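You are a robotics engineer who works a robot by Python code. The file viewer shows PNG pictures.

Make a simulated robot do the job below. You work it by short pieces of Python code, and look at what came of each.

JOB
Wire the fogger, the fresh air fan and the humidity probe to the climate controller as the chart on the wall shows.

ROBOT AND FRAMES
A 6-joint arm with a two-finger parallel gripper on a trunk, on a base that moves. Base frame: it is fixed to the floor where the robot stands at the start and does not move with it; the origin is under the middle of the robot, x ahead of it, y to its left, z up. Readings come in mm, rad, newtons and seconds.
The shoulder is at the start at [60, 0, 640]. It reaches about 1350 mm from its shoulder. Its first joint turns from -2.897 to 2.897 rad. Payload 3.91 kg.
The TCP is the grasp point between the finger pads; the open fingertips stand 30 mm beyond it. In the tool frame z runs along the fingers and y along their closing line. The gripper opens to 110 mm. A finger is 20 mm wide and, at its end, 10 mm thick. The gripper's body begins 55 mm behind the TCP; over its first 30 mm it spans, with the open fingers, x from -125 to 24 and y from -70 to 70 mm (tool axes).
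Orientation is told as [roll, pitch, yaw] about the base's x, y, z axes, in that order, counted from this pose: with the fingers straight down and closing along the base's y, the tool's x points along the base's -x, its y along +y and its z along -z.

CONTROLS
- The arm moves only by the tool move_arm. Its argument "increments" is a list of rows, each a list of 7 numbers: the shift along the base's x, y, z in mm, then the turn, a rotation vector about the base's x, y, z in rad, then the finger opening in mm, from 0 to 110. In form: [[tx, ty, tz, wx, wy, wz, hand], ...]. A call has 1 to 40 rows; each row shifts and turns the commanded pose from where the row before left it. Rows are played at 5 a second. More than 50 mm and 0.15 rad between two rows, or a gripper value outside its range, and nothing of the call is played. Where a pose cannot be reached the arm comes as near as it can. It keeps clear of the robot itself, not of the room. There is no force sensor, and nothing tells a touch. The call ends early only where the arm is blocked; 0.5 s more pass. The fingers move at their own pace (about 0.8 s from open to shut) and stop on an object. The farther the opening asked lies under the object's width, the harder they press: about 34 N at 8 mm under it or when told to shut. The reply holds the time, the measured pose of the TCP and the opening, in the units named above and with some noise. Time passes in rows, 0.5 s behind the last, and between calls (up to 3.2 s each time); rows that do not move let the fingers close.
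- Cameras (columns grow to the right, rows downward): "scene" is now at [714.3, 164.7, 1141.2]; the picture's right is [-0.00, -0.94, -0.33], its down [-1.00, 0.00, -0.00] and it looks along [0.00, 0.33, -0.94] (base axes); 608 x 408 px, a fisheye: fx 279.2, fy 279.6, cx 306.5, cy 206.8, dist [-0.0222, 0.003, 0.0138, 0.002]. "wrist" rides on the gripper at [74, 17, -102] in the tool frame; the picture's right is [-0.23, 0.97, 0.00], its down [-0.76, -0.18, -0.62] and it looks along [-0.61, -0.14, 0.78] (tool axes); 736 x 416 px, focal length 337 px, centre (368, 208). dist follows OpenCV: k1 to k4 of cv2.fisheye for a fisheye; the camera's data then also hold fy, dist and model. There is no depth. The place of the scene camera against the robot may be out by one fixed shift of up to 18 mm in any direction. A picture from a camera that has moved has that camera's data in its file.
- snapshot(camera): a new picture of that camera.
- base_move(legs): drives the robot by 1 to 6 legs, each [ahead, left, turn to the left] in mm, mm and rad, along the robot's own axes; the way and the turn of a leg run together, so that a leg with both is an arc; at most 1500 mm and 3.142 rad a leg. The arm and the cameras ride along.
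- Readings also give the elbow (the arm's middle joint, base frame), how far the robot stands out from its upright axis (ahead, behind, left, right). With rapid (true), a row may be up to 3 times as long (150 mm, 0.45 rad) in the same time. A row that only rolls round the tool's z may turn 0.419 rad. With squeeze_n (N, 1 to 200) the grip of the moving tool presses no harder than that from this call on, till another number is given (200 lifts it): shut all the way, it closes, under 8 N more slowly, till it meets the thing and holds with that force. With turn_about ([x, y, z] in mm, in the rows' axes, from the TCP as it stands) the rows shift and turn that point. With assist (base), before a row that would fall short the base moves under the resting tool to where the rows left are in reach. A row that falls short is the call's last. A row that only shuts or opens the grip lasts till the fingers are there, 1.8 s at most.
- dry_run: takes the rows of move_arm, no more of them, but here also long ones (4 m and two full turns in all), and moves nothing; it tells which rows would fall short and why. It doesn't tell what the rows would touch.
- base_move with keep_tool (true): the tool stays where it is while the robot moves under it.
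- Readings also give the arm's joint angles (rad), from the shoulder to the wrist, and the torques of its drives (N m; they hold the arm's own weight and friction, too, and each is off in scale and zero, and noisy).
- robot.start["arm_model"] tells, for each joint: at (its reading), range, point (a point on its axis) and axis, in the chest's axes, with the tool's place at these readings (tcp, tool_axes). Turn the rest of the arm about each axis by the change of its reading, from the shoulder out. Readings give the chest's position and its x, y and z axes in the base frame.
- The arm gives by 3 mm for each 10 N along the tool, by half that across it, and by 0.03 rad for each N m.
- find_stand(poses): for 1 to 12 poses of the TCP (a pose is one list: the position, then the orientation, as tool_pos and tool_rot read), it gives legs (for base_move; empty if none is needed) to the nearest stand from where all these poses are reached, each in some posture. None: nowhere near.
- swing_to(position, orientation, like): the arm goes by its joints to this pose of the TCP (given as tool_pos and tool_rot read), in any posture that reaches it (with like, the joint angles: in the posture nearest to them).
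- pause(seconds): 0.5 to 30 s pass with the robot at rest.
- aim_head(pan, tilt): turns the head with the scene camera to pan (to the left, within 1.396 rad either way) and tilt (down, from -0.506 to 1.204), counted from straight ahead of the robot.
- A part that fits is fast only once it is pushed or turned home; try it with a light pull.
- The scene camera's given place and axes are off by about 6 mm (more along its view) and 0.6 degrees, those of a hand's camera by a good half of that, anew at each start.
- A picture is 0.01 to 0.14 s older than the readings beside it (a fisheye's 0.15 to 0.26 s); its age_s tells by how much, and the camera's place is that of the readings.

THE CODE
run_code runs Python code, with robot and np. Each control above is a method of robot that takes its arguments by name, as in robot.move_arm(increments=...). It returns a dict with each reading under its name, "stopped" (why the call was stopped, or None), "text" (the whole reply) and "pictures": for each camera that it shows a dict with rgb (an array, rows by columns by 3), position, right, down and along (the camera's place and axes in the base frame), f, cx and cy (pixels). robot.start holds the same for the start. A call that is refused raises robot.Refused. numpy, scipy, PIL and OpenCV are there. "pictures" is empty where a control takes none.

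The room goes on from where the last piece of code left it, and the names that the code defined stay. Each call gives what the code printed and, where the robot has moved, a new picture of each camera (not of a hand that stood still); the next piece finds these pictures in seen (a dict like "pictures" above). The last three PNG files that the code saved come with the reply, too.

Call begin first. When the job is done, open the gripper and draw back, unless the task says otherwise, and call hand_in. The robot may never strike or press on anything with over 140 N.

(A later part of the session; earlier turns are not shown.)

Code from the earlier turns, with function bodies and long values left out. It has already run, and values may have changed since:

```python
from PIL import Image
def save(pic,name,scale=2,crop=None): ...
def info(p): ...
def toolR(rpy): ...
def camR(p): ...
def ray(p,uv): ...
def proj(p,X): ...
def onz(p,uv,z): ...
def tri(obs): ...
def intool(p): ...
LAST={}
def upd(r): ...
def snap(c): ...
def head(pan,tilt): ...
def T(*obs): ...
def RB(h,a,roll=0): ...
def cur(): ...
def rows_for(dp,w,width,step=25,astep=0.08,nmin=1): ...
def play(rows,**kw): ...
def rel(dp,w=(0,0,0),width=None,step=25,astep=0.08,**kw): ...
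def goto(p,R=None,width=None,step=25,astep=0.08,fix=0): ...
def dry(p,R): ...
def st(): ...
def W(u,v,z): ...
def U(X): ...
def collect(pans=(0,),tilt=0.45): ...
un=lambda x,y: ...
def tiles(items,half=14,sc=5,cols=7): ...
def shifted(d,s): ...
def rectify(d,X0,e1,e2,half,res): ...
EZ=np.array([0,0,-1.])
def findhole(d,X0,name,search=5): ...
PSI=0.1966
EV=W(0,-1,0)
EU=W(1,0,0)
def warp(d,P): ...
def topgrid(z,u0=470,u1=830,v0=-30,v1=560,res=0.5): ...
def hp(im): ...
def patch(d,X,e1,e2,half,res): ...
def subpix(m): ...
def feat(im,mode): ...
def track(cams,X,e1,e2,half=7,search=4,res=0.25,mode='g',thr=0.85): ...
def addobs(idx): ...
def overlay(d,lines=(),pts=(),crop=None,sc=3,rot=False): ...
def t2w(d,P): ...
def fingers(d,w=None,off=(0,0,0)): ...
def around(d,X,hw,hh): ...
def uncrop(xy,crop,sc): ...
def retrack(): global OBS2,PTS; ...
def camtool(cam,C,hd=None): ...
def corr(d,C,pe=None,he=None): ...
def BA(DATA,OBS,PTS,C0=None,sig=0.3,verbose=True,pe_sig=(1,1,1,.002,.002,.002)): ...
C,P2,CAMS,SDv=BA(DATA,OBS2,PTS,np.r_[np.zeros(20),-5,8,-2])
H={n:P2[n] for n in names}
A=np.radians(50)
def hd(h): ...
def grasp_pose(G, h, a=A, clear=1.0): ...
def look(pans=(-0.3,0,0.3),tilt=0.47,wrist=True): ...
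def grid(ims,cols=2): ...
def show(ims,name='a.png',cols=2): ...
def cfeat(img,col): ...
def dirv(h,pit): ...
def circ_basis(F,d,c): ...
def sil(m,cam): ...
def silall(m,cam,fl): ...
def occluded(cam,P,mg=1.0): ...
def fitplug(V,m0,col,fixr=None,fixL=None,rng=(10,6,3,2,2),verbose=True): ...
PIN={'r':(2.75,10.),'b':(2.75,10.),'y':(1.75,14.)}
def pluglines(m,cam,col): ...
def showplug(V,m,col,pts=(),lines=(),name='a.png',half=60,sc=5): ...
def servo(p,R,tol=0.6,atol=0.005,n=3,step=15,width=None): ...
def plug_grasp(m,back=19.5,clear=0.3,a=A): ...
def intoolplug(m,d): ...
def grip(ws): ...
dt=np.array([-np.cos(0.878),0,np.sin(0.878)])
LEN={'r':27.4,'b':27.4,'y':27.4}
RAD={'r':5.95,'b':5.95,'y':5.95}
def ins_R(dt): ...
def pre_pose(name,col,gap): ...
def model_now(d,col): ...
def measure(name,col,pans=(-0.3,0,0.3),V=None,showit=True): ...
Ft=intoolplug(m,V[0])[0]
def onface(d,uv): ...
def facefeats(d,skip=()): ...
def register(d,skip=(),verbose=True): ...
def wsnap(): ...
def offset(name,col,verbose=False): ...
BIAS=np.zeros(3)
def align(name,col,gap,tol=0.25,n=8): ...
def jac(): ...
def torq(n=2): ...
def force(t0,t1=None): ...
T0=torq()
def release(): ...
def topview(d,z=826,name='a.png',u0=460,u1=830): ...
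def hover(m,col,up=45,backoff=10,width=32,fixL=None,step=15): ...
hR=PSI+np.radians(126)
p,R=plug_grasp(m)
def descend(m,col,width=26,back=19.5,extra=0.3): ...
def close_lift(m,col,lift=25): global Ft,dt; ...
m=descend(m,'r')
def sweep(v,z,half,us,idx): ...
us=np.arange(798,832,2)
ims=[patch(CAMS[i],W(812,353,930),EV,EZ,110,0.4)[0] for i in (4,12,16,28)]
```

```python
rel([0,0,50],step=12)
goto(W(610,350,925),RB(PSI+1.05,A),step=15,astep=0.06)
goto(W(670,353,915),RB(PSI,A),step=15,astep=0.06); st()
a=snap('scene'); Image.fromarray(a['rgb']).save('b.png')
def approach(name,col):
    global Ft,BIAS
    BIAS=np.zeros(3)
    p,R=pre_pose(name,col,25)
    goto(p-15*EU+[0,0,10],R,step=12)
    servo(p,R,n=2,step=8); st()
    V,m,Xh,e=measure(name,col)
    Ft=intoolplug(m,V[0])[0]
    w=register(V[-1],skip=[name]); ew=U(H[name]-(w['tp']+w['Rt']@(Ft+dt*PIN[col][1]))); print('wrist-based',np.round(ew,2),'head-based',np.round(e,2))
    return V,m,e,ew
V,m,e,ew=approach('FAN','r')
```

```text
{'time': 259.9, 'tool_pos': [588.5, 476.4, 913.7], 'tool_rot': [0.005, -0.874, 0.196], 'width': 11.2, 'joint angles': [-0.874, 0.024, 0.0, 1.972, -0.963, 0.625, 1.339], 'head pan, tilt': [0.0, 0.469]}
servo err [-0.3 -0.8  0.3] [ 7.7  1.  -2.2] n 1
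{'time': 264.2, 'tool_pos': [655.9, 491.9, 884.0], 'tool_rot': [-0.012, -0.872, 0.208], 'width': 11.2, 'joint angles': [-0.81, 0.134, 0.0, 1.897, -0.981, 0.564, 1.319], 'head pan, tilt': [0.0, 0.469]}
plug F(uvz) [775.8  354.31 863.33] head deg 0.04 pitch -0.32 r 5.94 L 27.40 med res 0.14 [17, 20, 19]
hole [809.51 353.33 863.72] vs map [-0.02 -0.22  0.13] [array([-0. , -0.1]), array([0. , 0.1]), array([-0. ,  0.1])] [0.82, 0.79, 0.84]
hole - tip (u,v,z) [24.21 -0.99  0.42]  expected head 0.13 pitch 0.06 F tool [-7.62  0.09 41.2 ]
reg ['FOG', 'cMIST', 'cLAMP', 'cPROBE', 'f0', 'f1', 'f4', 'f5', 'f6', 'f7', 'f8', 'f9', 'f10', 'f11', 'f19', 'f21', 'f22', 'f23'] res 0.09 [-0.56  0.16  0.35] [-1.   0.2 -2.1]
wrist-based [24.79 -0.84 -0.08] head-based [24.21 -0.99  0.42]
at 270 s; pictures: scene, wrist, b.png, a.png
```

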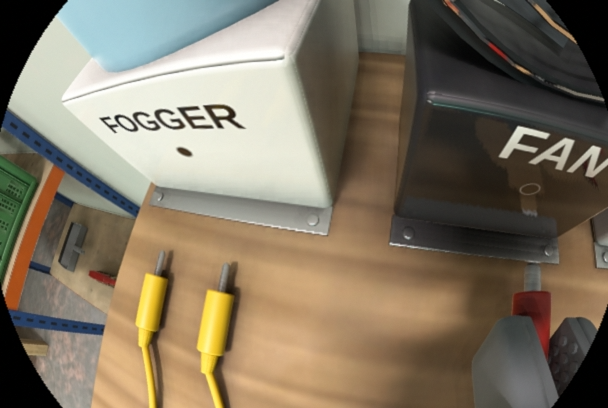

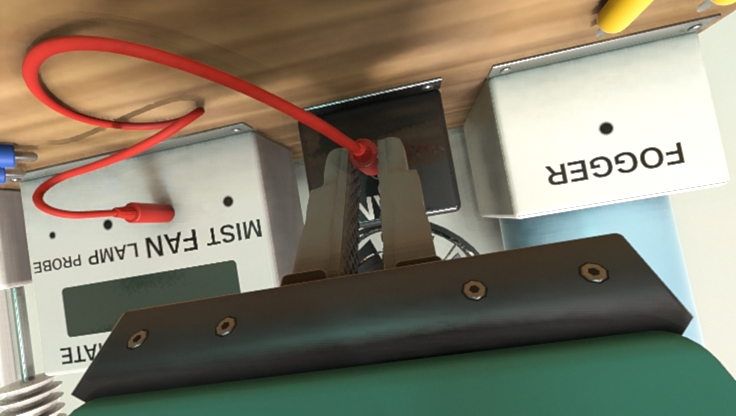

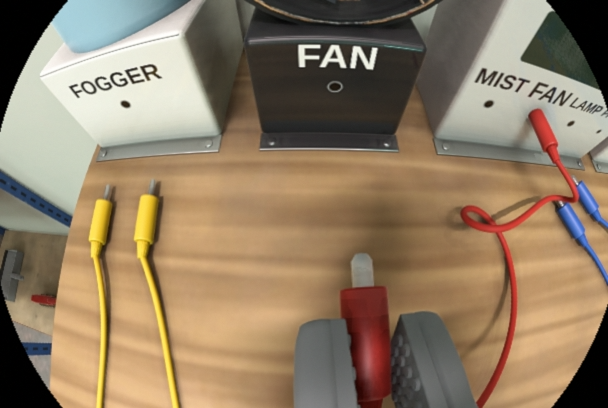

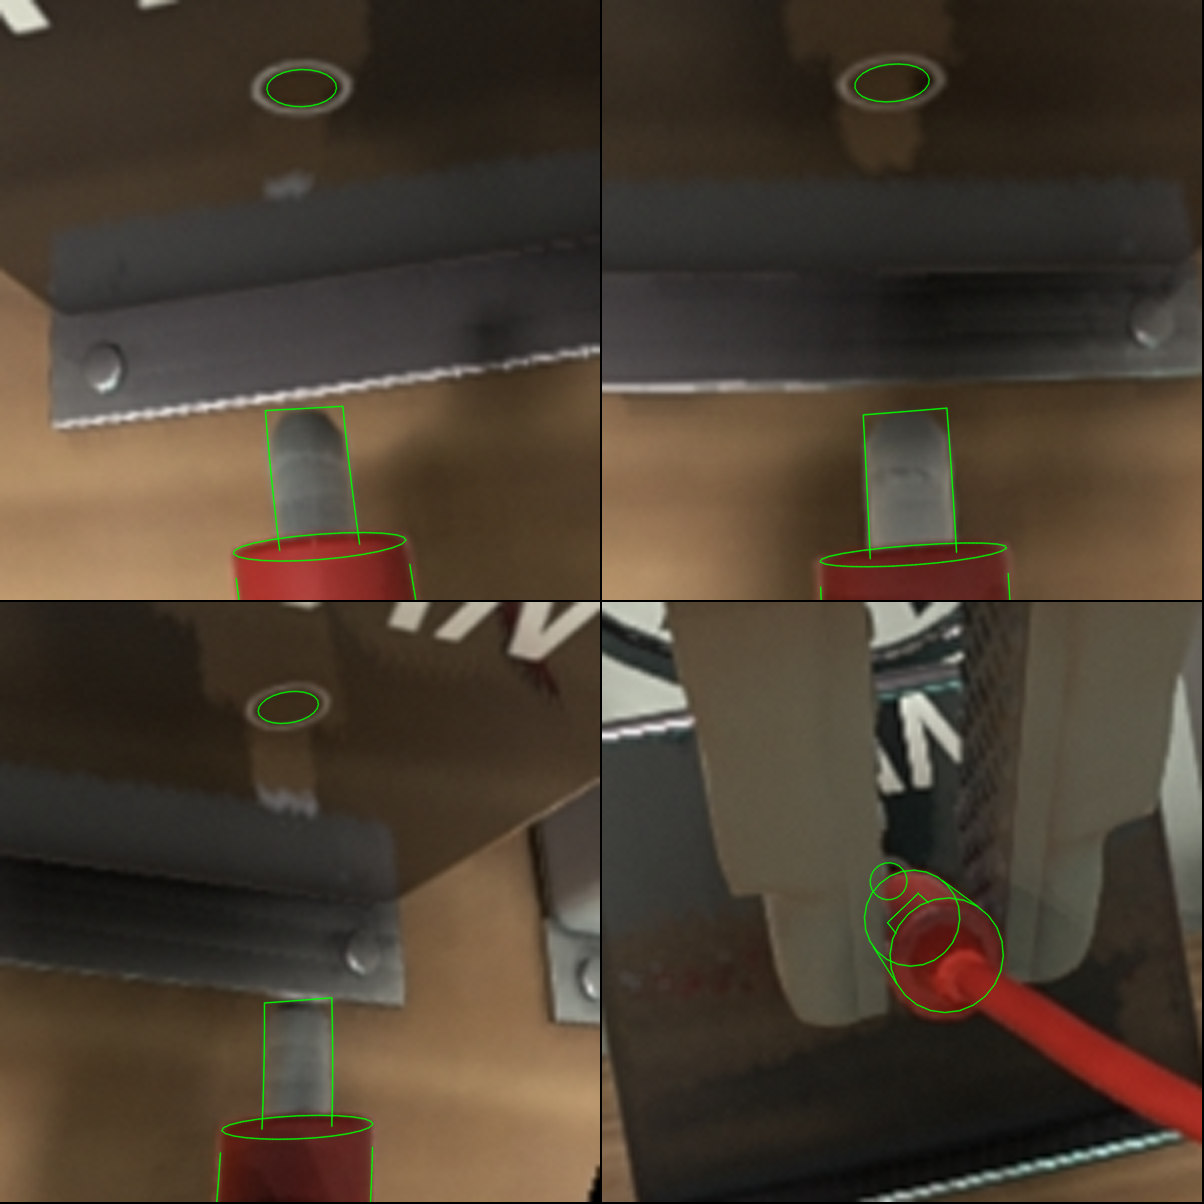

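```python
def push(name,col,fmax=24,nmax=18):
    global T0
    T0=torq(); ims=[]; L=PIN[col][1]; last=99; tot=0; stall=0
    for i in range(nmax):
        s=2 if i<4 else 1.5
        rel(W(s,0,0),step=1); tot+=s; e,w=offset(name,col); F_=force(T0); print('   cmd',tot,'F',np.round(F_,1))
        ims.append(overlay(corr(dict(snap('scene'),cam='scene'),C),crop=(290,220,440,360),sc=2))
        stall=stall+1 if last-e[0]<0.2 else 0; last=e[0]
        if np.linalg.norm(F_)>fmax: print('force limit'); break
        if e[0]<-(L-0.9) and stall>=2 and F_[0]>14: print('home'); break
        if e[0]>-1.5 and F_[0]>10: print('blocked at the mouth'); break
    show(ims,cols=5); return e,F_
BIAS=np.array([0,-0.17,0.1])
head(0,0.47)
rel(W(ew[0]-5,ew[1],ew[2]),step=4)
e=align('FAN','r',2.0)
if np.hypot(e[1],e[2])<0.4: e,F_=push('FAN','r')
```

```text
e [ 5.09 -1.13  1.11] axis deg [0.01 0.01] tq [0.77, -35.72, 0.57, -19.3, -0.41, -0.05, 0.07] w 11.2
  e [2.69 0.95 0.43] axis deg [-0.01 -0.02] tq [0.99, -34.58, 0.42, -18.92, -0.51, -0.2, 0.06] w 11.2
  e [ 1.58  0.3  -0.89] axis deg [-0.    0.03] tq [0.44, -34.6, 1.18, -19.45, -0.66, -0.32, 0.03] w 11.2
  e [ 1.55 -0.4  -0.16] axis deg [-0.   -0.02] tq [-0.27, -33.7, 1.3, -18.75, -0.53, -0.11, -0.12] w 11.2
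  e [ 1.56 -0.4  -0.17] axis deg [-0.   -0.03] tq [0.26, -34.25, 0.59, -20.04, -0.62, -0.24, 0.02] w 11.2
  e [ 2.47 -0.09  0.58] axis deg [0. 0.] tq [0.52, -34.67, 0.21, -19.7, -0.46, -0.18, 0.02] w 11.2
  e [ 1.38  0.27 -0.72] axis deg [0.02 0.06] tq [0.14, -35.06, 0.65, -19.83, -0.55, -0.18, -0.04] w 11.2
  e [ 2.33 -0.43  0.03] axis deg [0.02 0.04] tq [0.72, -33.84, 0.84, -20.02, -0.43, -0.16, -0.06] w 11.2
at 281 s; pictures: scene, wrist
```

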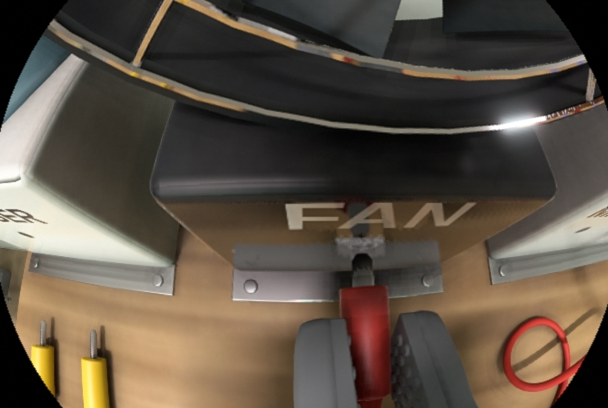

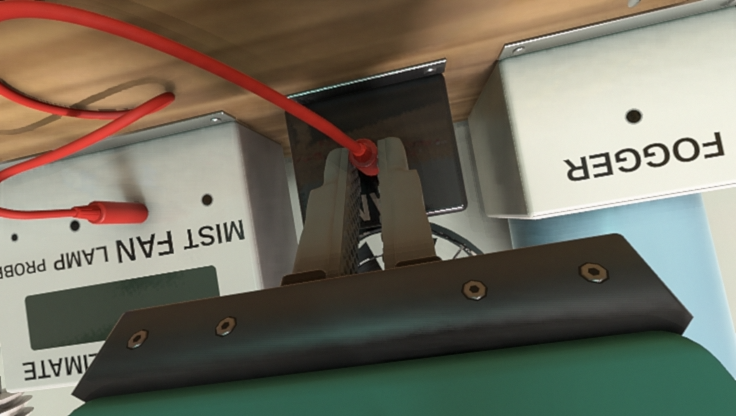

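```python
def align(name,col,gap,tol=0.5,n=8):
    for i in range(n):
        e,w=offset(name,col)
        if (np.hypot(e[1],e[2])<tol and abs(e[0]-gap)<1.0) or i==n-1: break
        rel(W(0.8*(e[0]-gap),0.6*e[1],0.6*e[2]),step=3)
    return e
e=align('FAN','r',2.0)
if np.hypot(e[1],e[2])<0.6: e,F_=push('FAN','r')
```

```text
e [ 2.26 -0.09  0.8 ] axis deg [-0.01 -0.01] tq [0.36, -34.46, 0.62, -19.58, -0.49, -0.1, 0.04] w 11.2
  e [ 2.28 -0.13  0.78] axis deg [-0.   -0.02] tq [0.15, -34.07, 0.67, -19.72, -0.51, -0.17, -0.04] w 11.2
  e [2.18 0.21 0.49] axis deg [0.   0.02] tq [0.37, -34.68, -0.05, -19.48, -0.59, -0.16, -0.07] w 11.2
  e [2.09 0.54 0.2 ] axis deg [-0.01  0.  ] tq [0.46, -34.51, 0.04, -20.28, -0.65, -0.22, -0.09] w 11.2
  e [2.14 0.51 0.2 ] axis deg [-0.   -0.02] tq [0.25, -33.67, 0.34, -20.19, -0.61, -0.14, -0.02] w 11.2
  e [ 2.06 -0.23 -0.1 ] axis deg [-0.01 -0.04] tq [0.52, -35.34, 0.87, -19.69, -0.55, -0.24, 0.06] w 11.2
  e [ 0.01  0.06 -0.48] axis deg [0.05 0.05] tq [0.76, -35.0, 0.1, -18.91, -0.56, -0.14, -0.04] w 11.2
   cmd 2 F [-0.5 -0.7 -0.2]
  e [-1.77  0.03 -0.56] axis deg [ 0.08 -0.36] tq [3.3, -36.17, 0.82, -22.58, -1.13, -0.26, 0.1] w 11.2
   cmd 4 F [ 4.4 -1.7  2.7]
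  e [-3.29 -0.03 -0.5 ] axis deg [-0.13 -0.13] tq [1.82, -32.6, 0.48, -21.37, -0.88, -0.57, 0.07] w 11.2
   cmd 6 F [ 5.9  0.3 -0.6]
  e [-3.98 -0.05 -0.49] axis deg [-0.19 -0.16] tq [2.19, -31.46, 0.99, -21.74, -1.05, -0.97, -0.06] w 11.2
   cmd 8 F [ 9.   1.5 -1.4]
  e [-4.39  0.01 -0.51] axis deg [ 0.03 -0.33] tq [3.37, -34.1, 1.38, -21.37, -1.15, -0.66, -0.03] w 11.2
   cmd 9.5 F [ 7.  -0.2  0.3]
  e [-6.72 -0.02 -0.51] axis deg [ 0.08 -0.45] tq [5.47, -34.58, 0.03, -22.55, -1.39, -0.39, -0.09] w 11.2
   cmd 11.0 F [ 9.  -2.   1.3]
  e [-7.99  0.   -0.46] axis deg [ 0.08 -0.45] tq [4.62, -33.87, 0.28, -22.17, -1.23, -0.48, 0.14] w 11.2
   cmd 12.5 F [ 8.4 -1.3  0.6]
  e [-9.27 -0.01 -0.42] axis deg [ 0.05 -0.45] tq [4.99, -34.44, 1.02, -21.72, -1.39, -0.59, -0.03] w 11.2
   cmd 14.0 F [ 8.9 -1.2  0.6]
  e [-9.33  0.01 -0.42] axis deg [ 0.05 -0.55] tq [6.39, -33.3, 0.58, -23.86, -1.71, -0.67, -0.04] w 11.2
   cmd 15.5 F [13.3 -1.6  1.1]
  e [-9.34  0.02 -0.4 ] axis deg [-0.02 -0.77] tq [7.49, -32.11, 0.85, -26.62, -2.18, -1.38, -0.01] w 11.2
   cmd 17.0 F [19.8 -0.1  1.6]
home
at 298 s; pictures: scene, wrist, a.png
```

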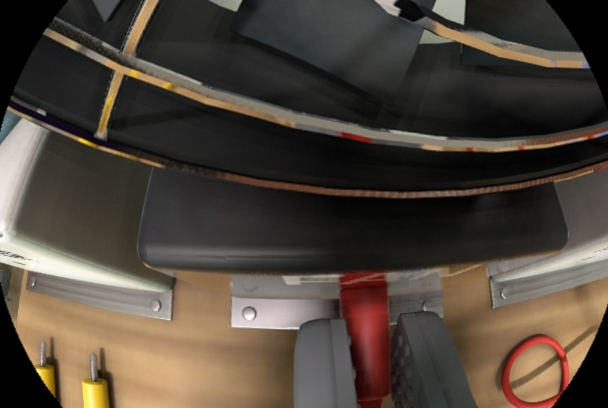

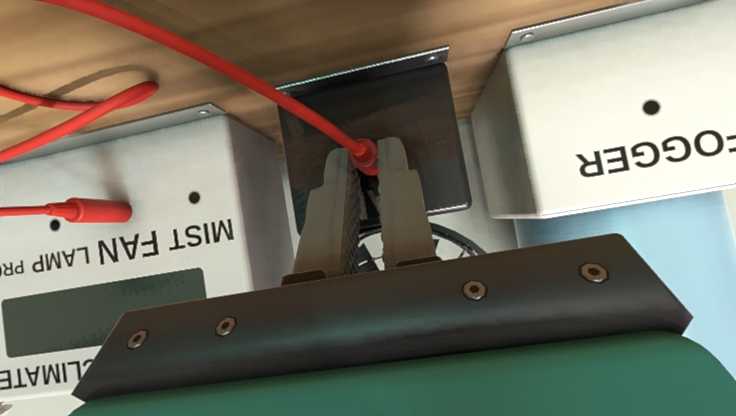

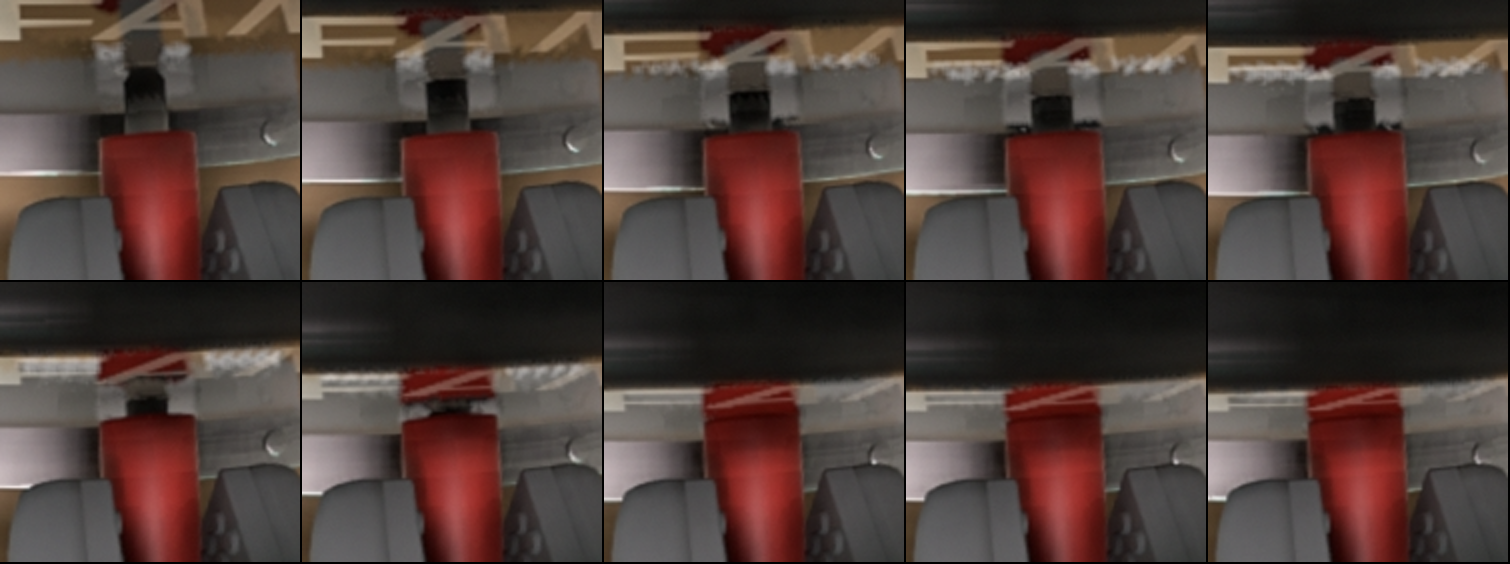

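```python
def pulltest(name,col,e0):
    rel(W(-4,0,0),step=1); ok=True
    for i in range(7):
        rel(W(-1.2,0,0),step=1); e,w=offset(name,col); F_=force(T0,torq()); print('   F',np.round(F_,1))
        if e[0]>e0+0.4: ok=False; print('came out'); break
        if F_[0]<-2.5: break
    rel(W(3,0,0),step=1); e,w=offset(name,col); print('   F',np.round(force(T0),1))
    return ok and e[0]<e0+0.25
def survey(u=620,v=280):
    head(0,0.4); goto(W(u,v,1020),RB(PSI,np.radians(25)),step=20,width=110)
    V=look((0,),tilt=0.3); topview(V[0]); return V
if pulltest('FAN','r',e[0]):
    release(); V=survey()
```

```text
e [-9.37 -0.   -0.45] axis deg [ 0.23 -0.07] tq [4.62, -35.82, 0.09, -20.44, -0.83, 0.43, 0.0] w 11.2
   F [ 2.1 -4.5  1.1]
  e [-9.31  0.04 -0.47] axis deg [0.37 0.24] tq [2.54, -37.65, 0.88, -16.46, -0.32, 1.26, 0.16] w 11.2
   F [-6.9 -5.5  0.4]
  e [-9.34  0.06 -0.44] axis deg [ 0.06 -0.27] tq [3.89, -34.67, 0.63, -21.91, -1.02, -0.43, -0.15] w 11.2
   F [ 6. -1.  1.]
at 316 s; pictures: scene, wrist, a.png
```

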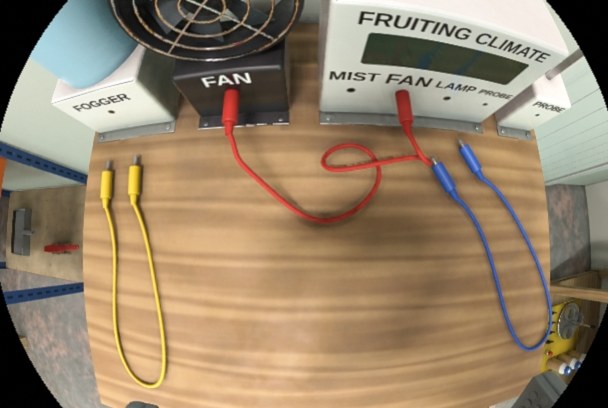

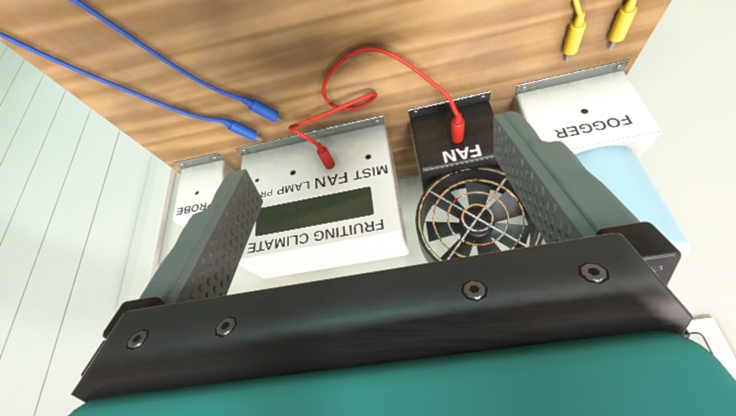

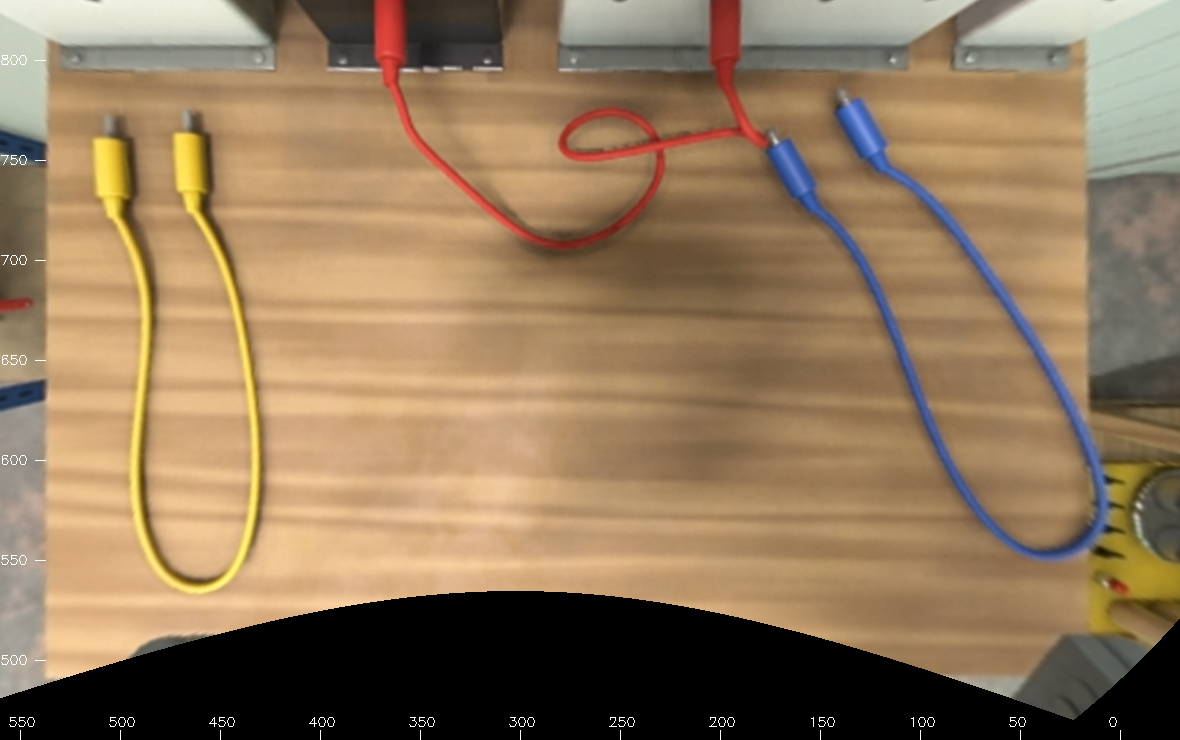

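```python
head(0,0.47)
m=np.r_[W(758,169,826.3),PSI+np.radians(29),0,5.95,27.4]
p,R=plug_grasp(m); goto(p+[0,0,100]-30*hd(m[3]),R,step=20,width=26); st()
V,m=hover(m,'b',width=26); st()
```

```text
{'time': 320.6, 'tool_pos': [658.5, 272.3, 946.1], 'tool_rot': [0.003, -0.871, 0.699], 'width': 26.5, 'joint angles': [-0.344, -0.115, 0.0, 2.054, 0.663, 0.447, -0.848], 'head pan, tilt': [0.0, 0.468]}
plug F(uvz) [757.86 170.14 826.13] head deg 30.09 pitch -0.38 r 6.03 L 27.63 med res 0.10 [34, 41, 29]
{'time': 327.9, 'tool_pos': [674.8, 283.7, 893.1], 'tool_rot': [0.001, -0.874, 0.706], 'width': 26.5, 'joint angles': [-0.353, -0.051, 0.0, 2.093, 0.836, 0.367, -1.033], 'head pan, tilt': [0.3, 0.468]}
at 328 s; pictures: scene, wrist, a.png
```

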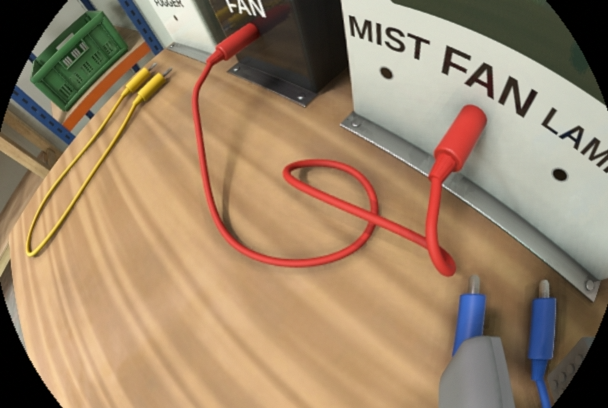

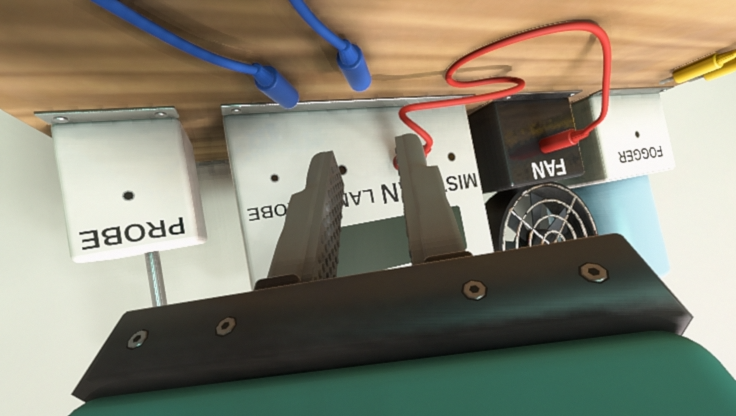

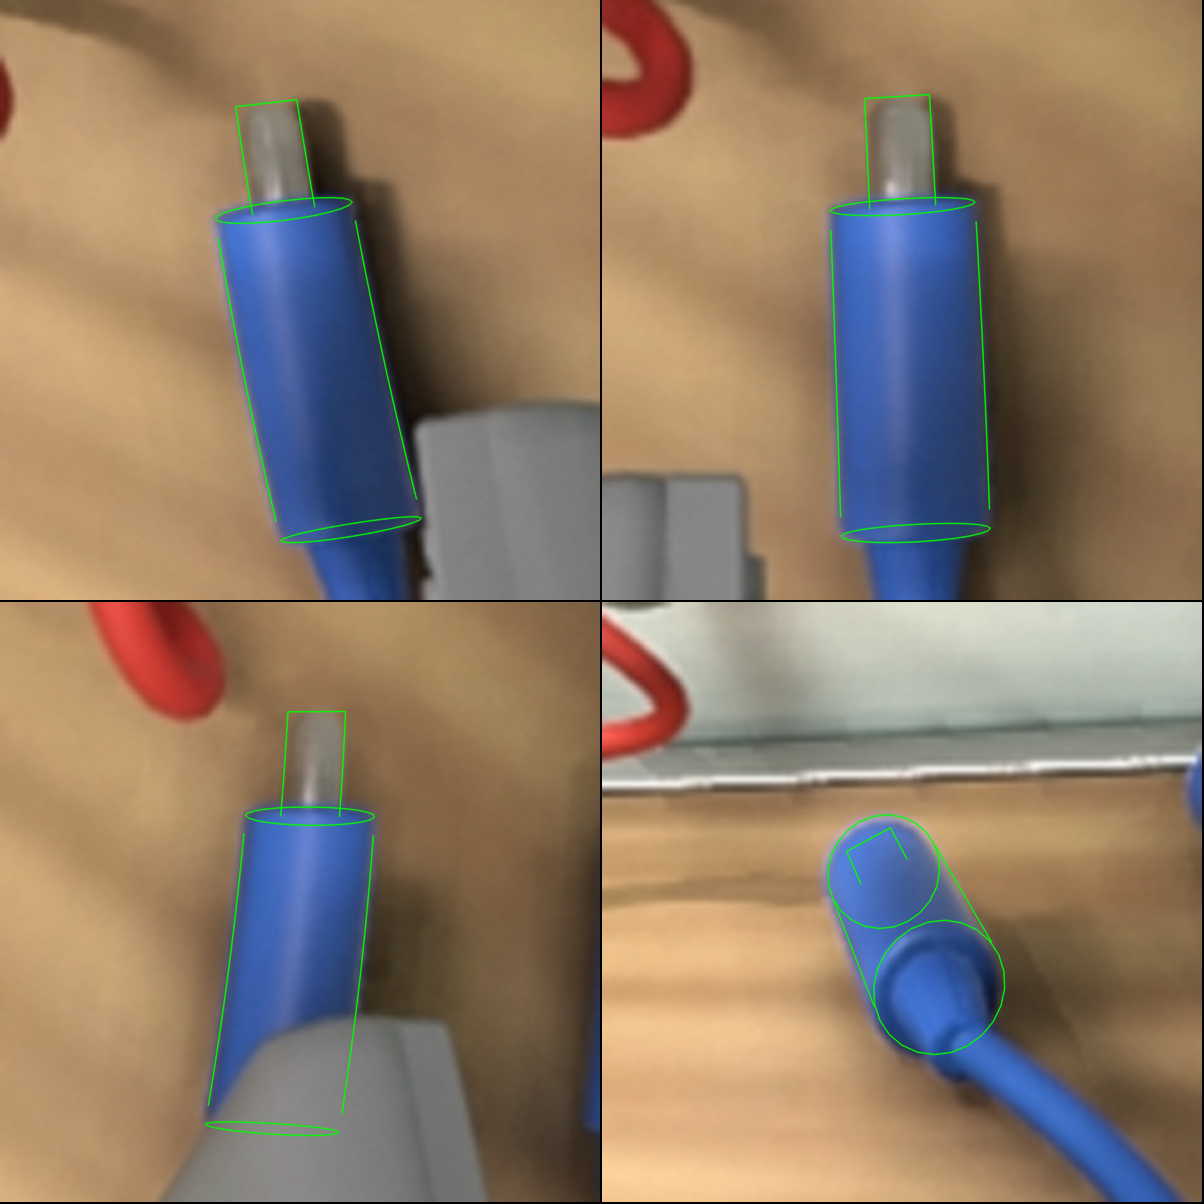

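```python
LEN['b']=27.6; RAD['b']=6.0
m=descend(m,'b'); close_lift(m,'b')
```

```text
servo err [-0.2  2.   1.8] [-0.2 -0.9 -3.1] n 1
plug F(uvz) [758.44 170.53 824.67] head deg 30.02 pitch -0.03 r 6.02 L 27.60 med res 0.20 [36, 40, 25]
down [ 0.39  2.37 -8.79] dyaw -0.20114117689452085
F [ 1.3  1.2 -0.7]
{'time': 339.3, 'tool_pos': [684.0, 293.8, 847.2], 'tool_rot': [0.001, -0.872, 0.724], 'width': 26.5, 'joint angles': [-0.358, 0.005, 0.0, 2.126, 1.037, 0.325, -1.253], 'head pan, tilt': [0.0, 0.468]}
{'time': 340.9, 'tool_pos': [684.4, 293.4, 847.2], 'tool_rot': [0.0, -0.871, 0.725], 'width': 11.2, 'joint angles': [-0.358, 0.005, 0.0, 2.124, 1.033, 0.325, -1.253], 'head pan, tilt': [0.0, 0.468]}
code25:10: RuntimeWarning: invalid value encountered in arccos
  e1,e2,D=circ_basis(F,d,c); ph=np.arccos(min(r/D,0.99)); P=[];Tn=[];N=[]
plug F(uvz) [757.74 171.09 853.43] head deg 30.48 pitch 0.30 r 6.05 L 27.60 med res 0.20 [17, 12, 15]
Ft [-6.35 -0.49 39.7 ] dt [-0.644  0.     0.765] [-0.647  0.004  0.762] w 11.2
at 350 s; pictures: scene, wrist, a.png, b.png
```

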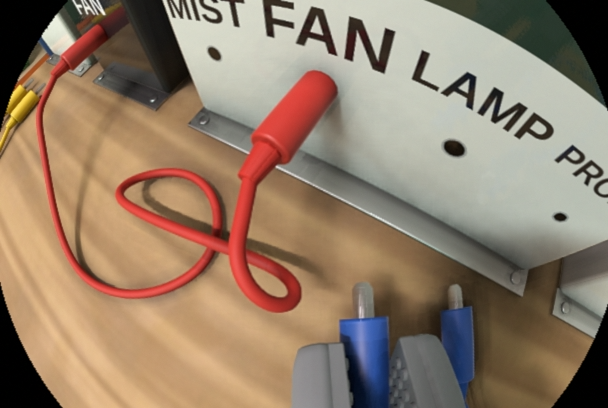

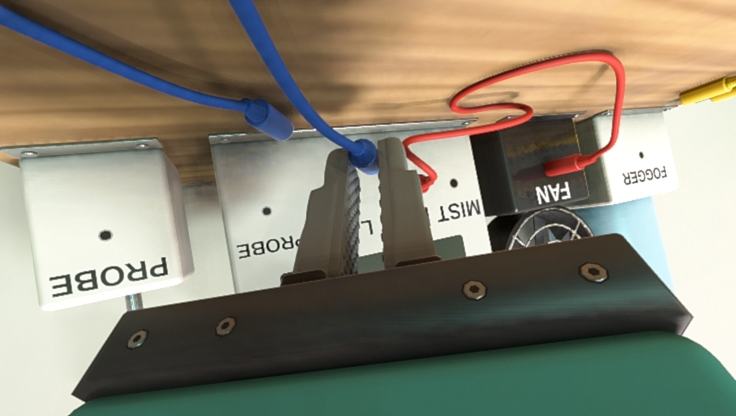

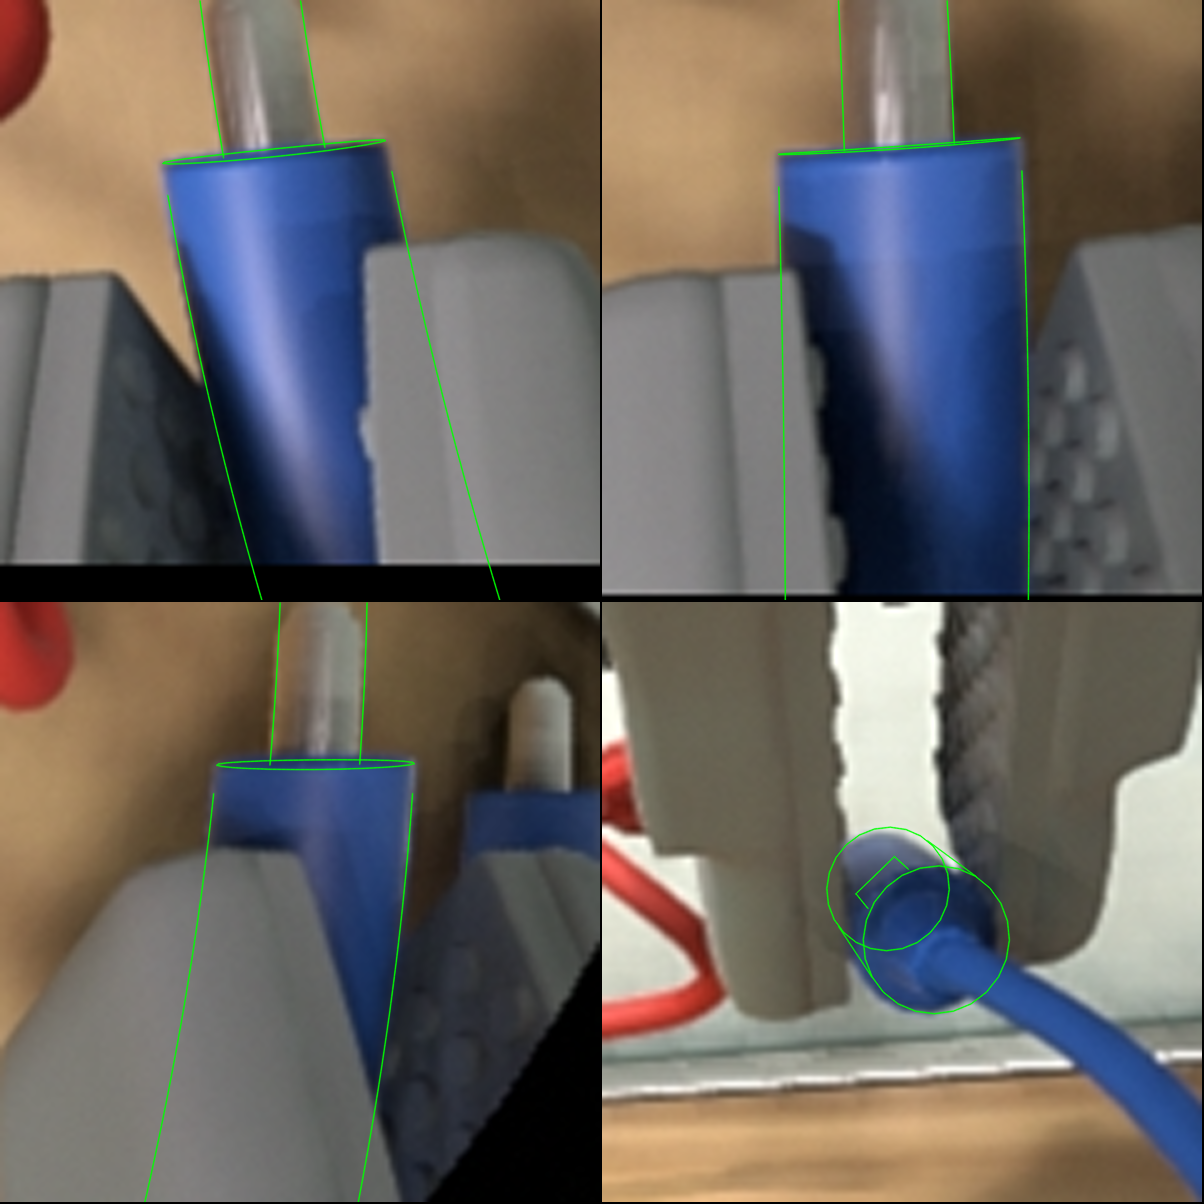

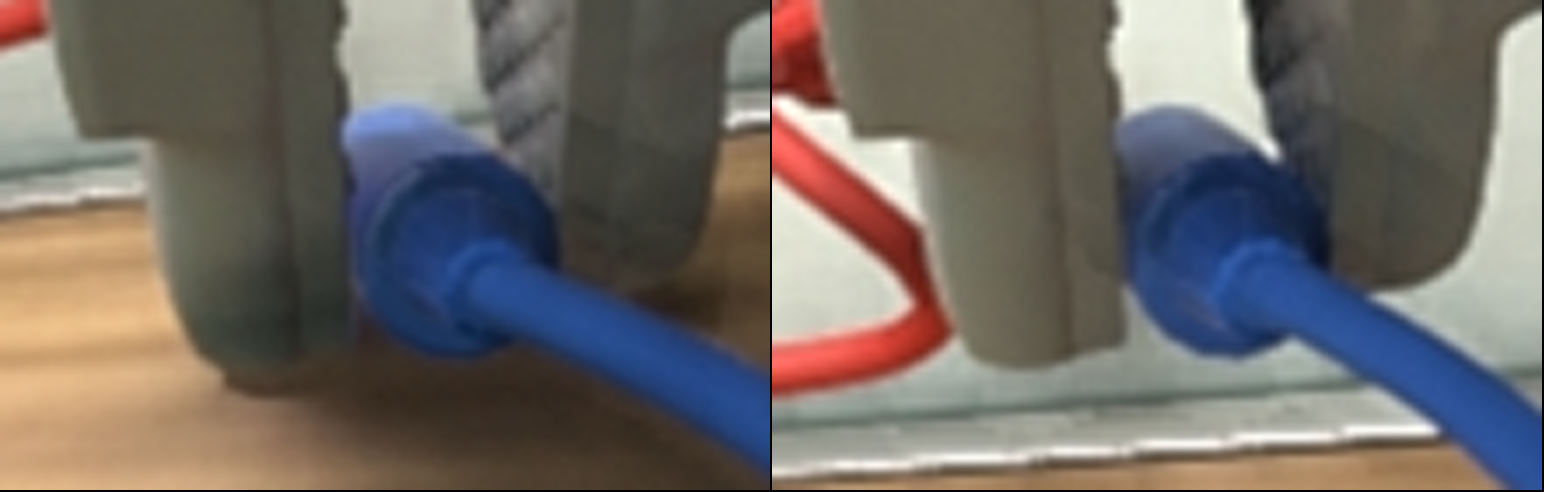

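```python
rel(W(-25,-5,45),step=12)
goto(W(650,240,930),RB(PSI+np.radians(45),A),step=15)
hP=PSI+np.radians(62); R=RB(hP,A); p=W(562,348,826.2)-R@Ft
print(dry(p,R))
goto(p+[0,0,40],R,step=15); st()
a=look((0,)); Image.fromarray(a[0]['rgb']).save('b.png')
servo(p+[0,0,4],R,n=2,step=8); t0=torq(1)
rel(p+[0,0,0.3]-cur()[0],step=2); print(np.round(force(t0,torq(1)),1)); st()
grip([9,12,15,19,24,26]); rel([0,0,40],step=8)
V=survey(600,260)
```

```text
every row is in reach
{'time': 356.6, 'tool_pos': [473.8, 417.9, 889.2], 'tool_rot': [-0.006, -0.867, 1.279], 'width': 11.2, 'joint angles': [-0.63, -0.171, 0.0, 2.215, 0.998, 0.576, -1.37], 'head pan, tilt': [0.0, 0.468]}
servo err [-1.1 -0.1 -0.1] [-3.9 -4.5 -4.2] n 1
[ 0.1 -0.2 -1.2]
{'time': 362.6, 'tool_pos': [473.4, 419.7, 848.0], 'tool_rot': [0.007, -0.873, 1.276], 'width': 11.2, 'joint angles': [-0.628, -0.136, 0.0, 2.267, 1.133, 0.545, -1.524], 'head pan, tilt': [0.0, 0.468]}
at 378 s; pictures: scene, wrist, b.png, a.png
```

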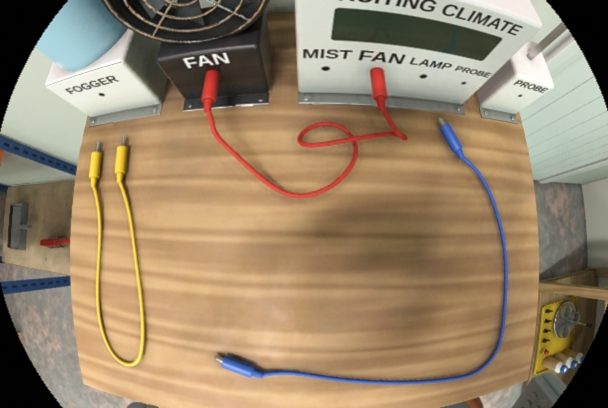

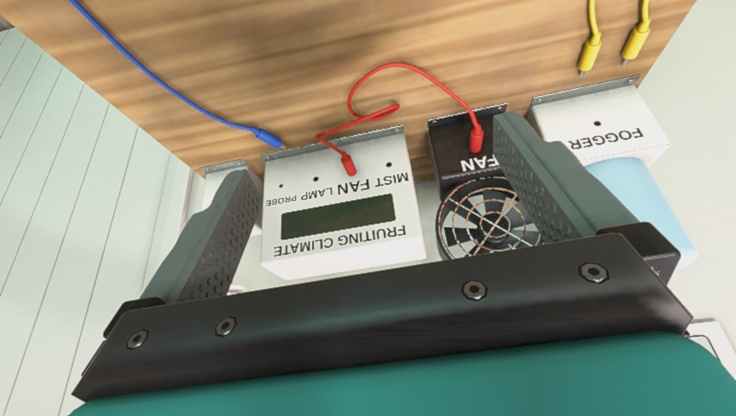

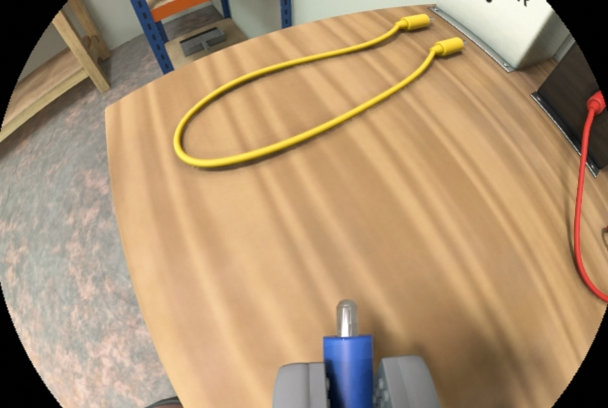

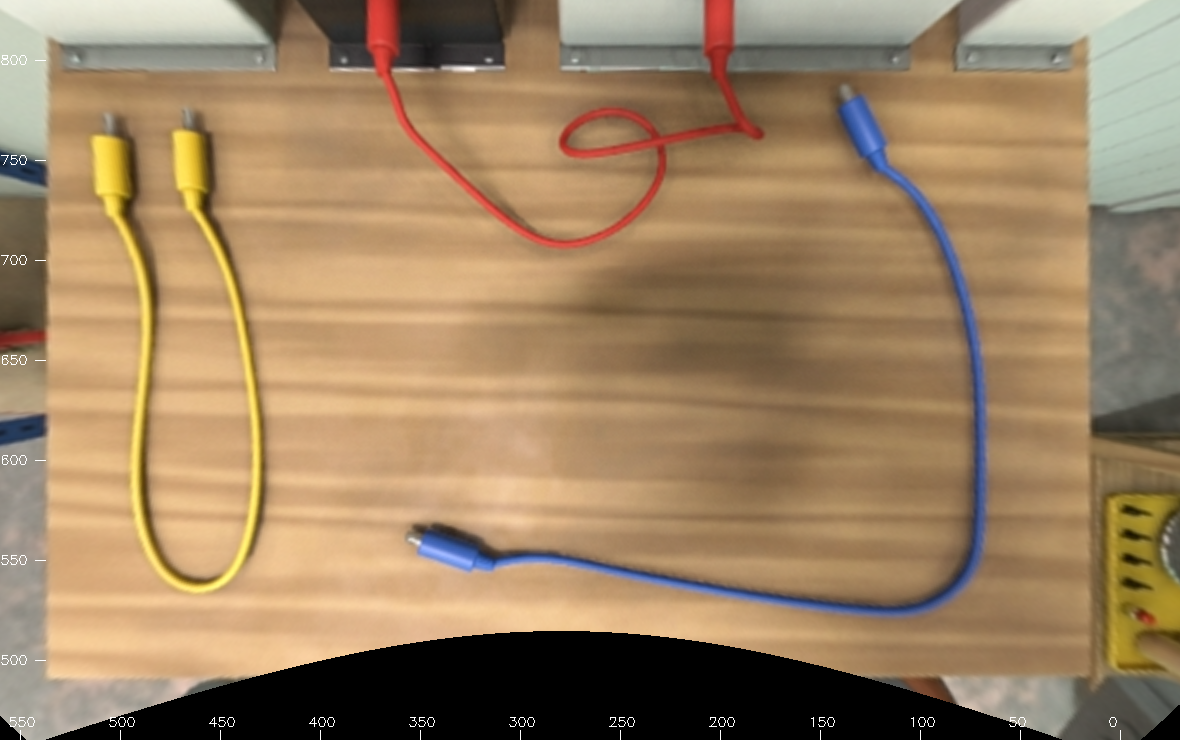

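```python
head(0,0.47)
m=np.r_[W(779,134,826.0),PSI+np.radians(27),0,6.0,27.6]
p,R=plug_grasp(m); goto(p+[0,0,100]-40*hd(m[3]),R,step=20,width=26); st()
V,m=hover(m,'b',width=26,fixL=27.6); st()
```

```text
{'time': 382.1, 'tool_pos': [675.9, 236.9, 945.0], 'tool_rot': [0.004, -0.87, 0.668], 'width': 25.8, 'joint angles': [-0.276, -0.106, 0.0, 2.046, 0.703, 0.471, -0.908], 'head pan, tilt': [0.0, 0.468]}
plug F(uvz) [777.96 134.45 826.92] head deg 26.63 pitch 0.07 r 6.01 L 27.60 med res 0.11 [33, 41, 29]
{'time': 389.7, 'tool_pos': [701.4, 255.1, 894.2], 'tool_rot': [0.002, -0.87, 0.668], 'width': 25.8, 'joint angles': [-0.297, -0.026, 0.0, 2.065, 0.833, 0.386, -1.04], 'head pan, tilt': [0.3, 0.468]}
at 390 s; pictures: scene, wrist, a.png
```

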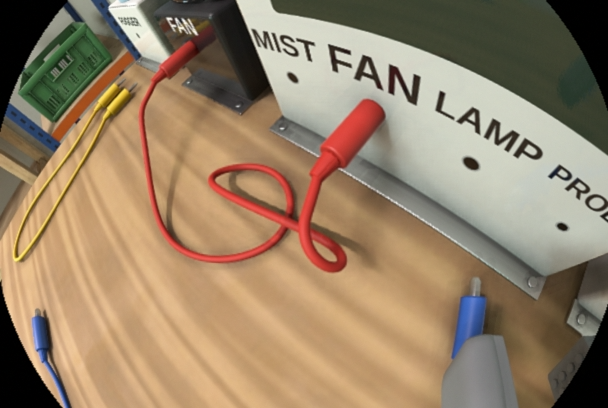

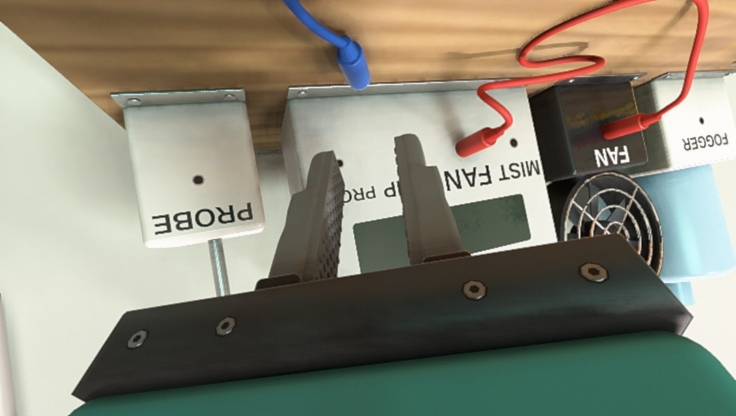

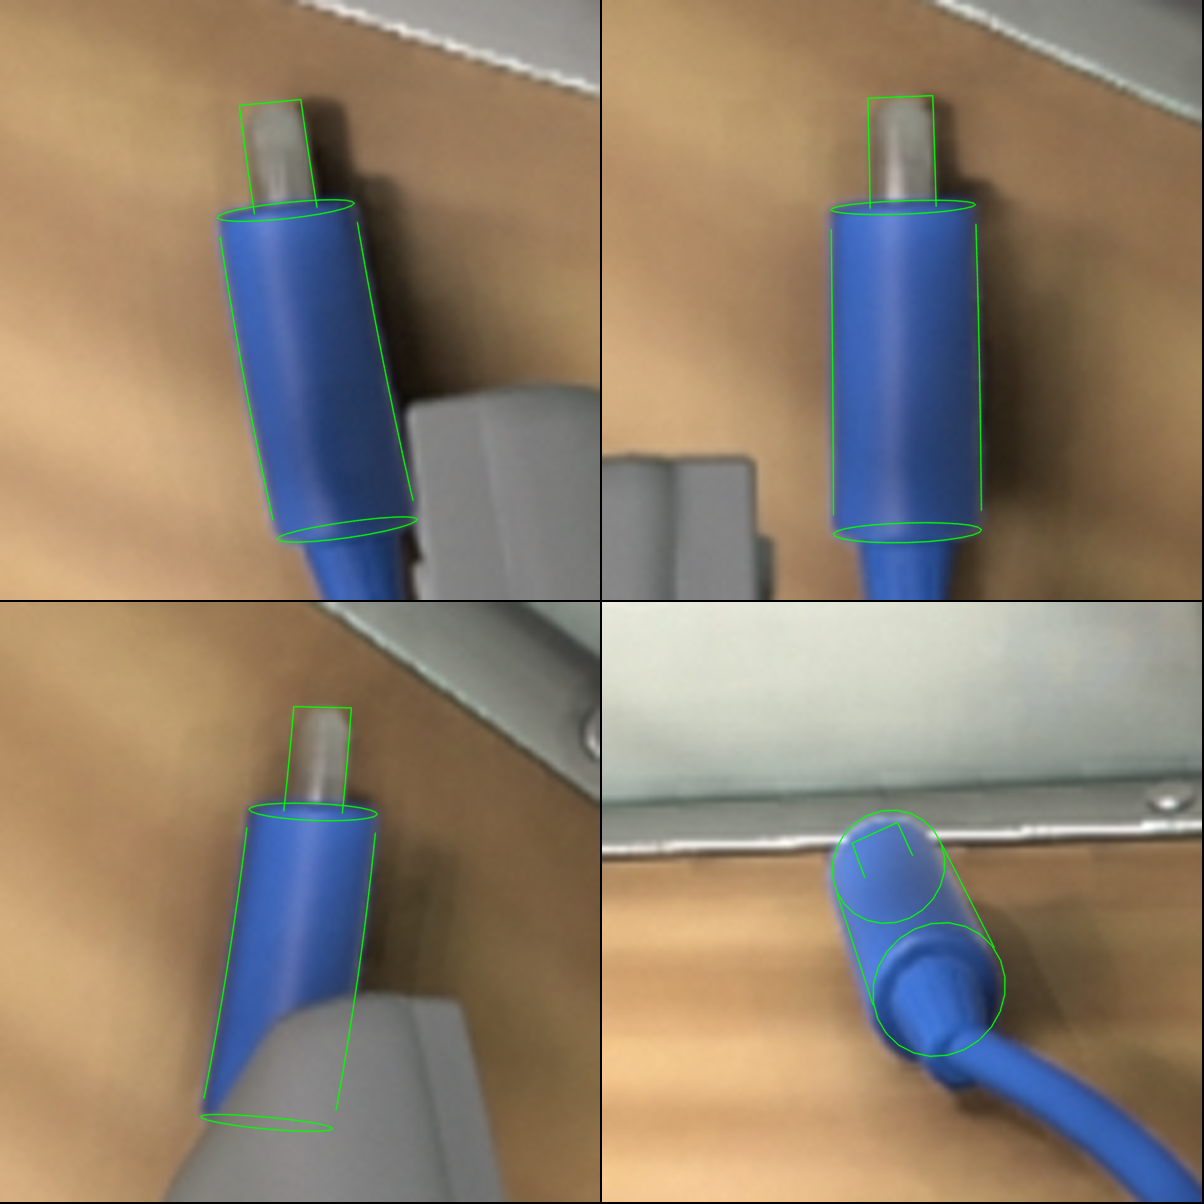

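```python
m=descend(m,'b',back=20,extra=0.0); close_lift(m,'b')
```

```text
servo err [ 0.6 -0.   0. ] [2.2 7.1 0.5] n 1
plug F(uvz) [778.55 134.11 827.5 ] head deg 26.68 pitch 0.53 r 5.99 L 27.60 med res 0.21 [33, 41, 26]
down [ 1.27 -0.43 -8.43] dyaw -0.267254240871952
F [ 0.8 -0.2 -0.1]
{'time': 400.0, 'tool_pos': [708.4, 260.8, 847.6], 'tool_rot': [-0.008, -0.878, 0.667], 'width': 25.8, 'joint angles': [-0.305, 0.019, 0.0, 2.11, 1.037, 0.311, -1.251], 'head pan, tilt': [0.0, 0.468]}
{'time': 401.6, 'tool_pos': [708.6, 260.6, 847.6], 'tool_rot': [-0.007, -0.874, 0.667], 'width': 11.2, 'joint angles': [-0.305, 0.019, 0.0, 2.11, 1.026, 0.314, -1.241], 'head pan, tilt': [0.0, 0.468]}
plug F(uvz) [780.18 134.11 852.92] head deg 26.81 pitch 1.03 r 6.07 L 27.60 med res 0.19 [20, 19, 18]
Ft [-7.6  -0.46 42.52] dt [-0.642  0.     0.767] [-0.654  0.003  0.757] w 11.2
at 410 s; pictures: scene, wrist, a.png, b.png
```

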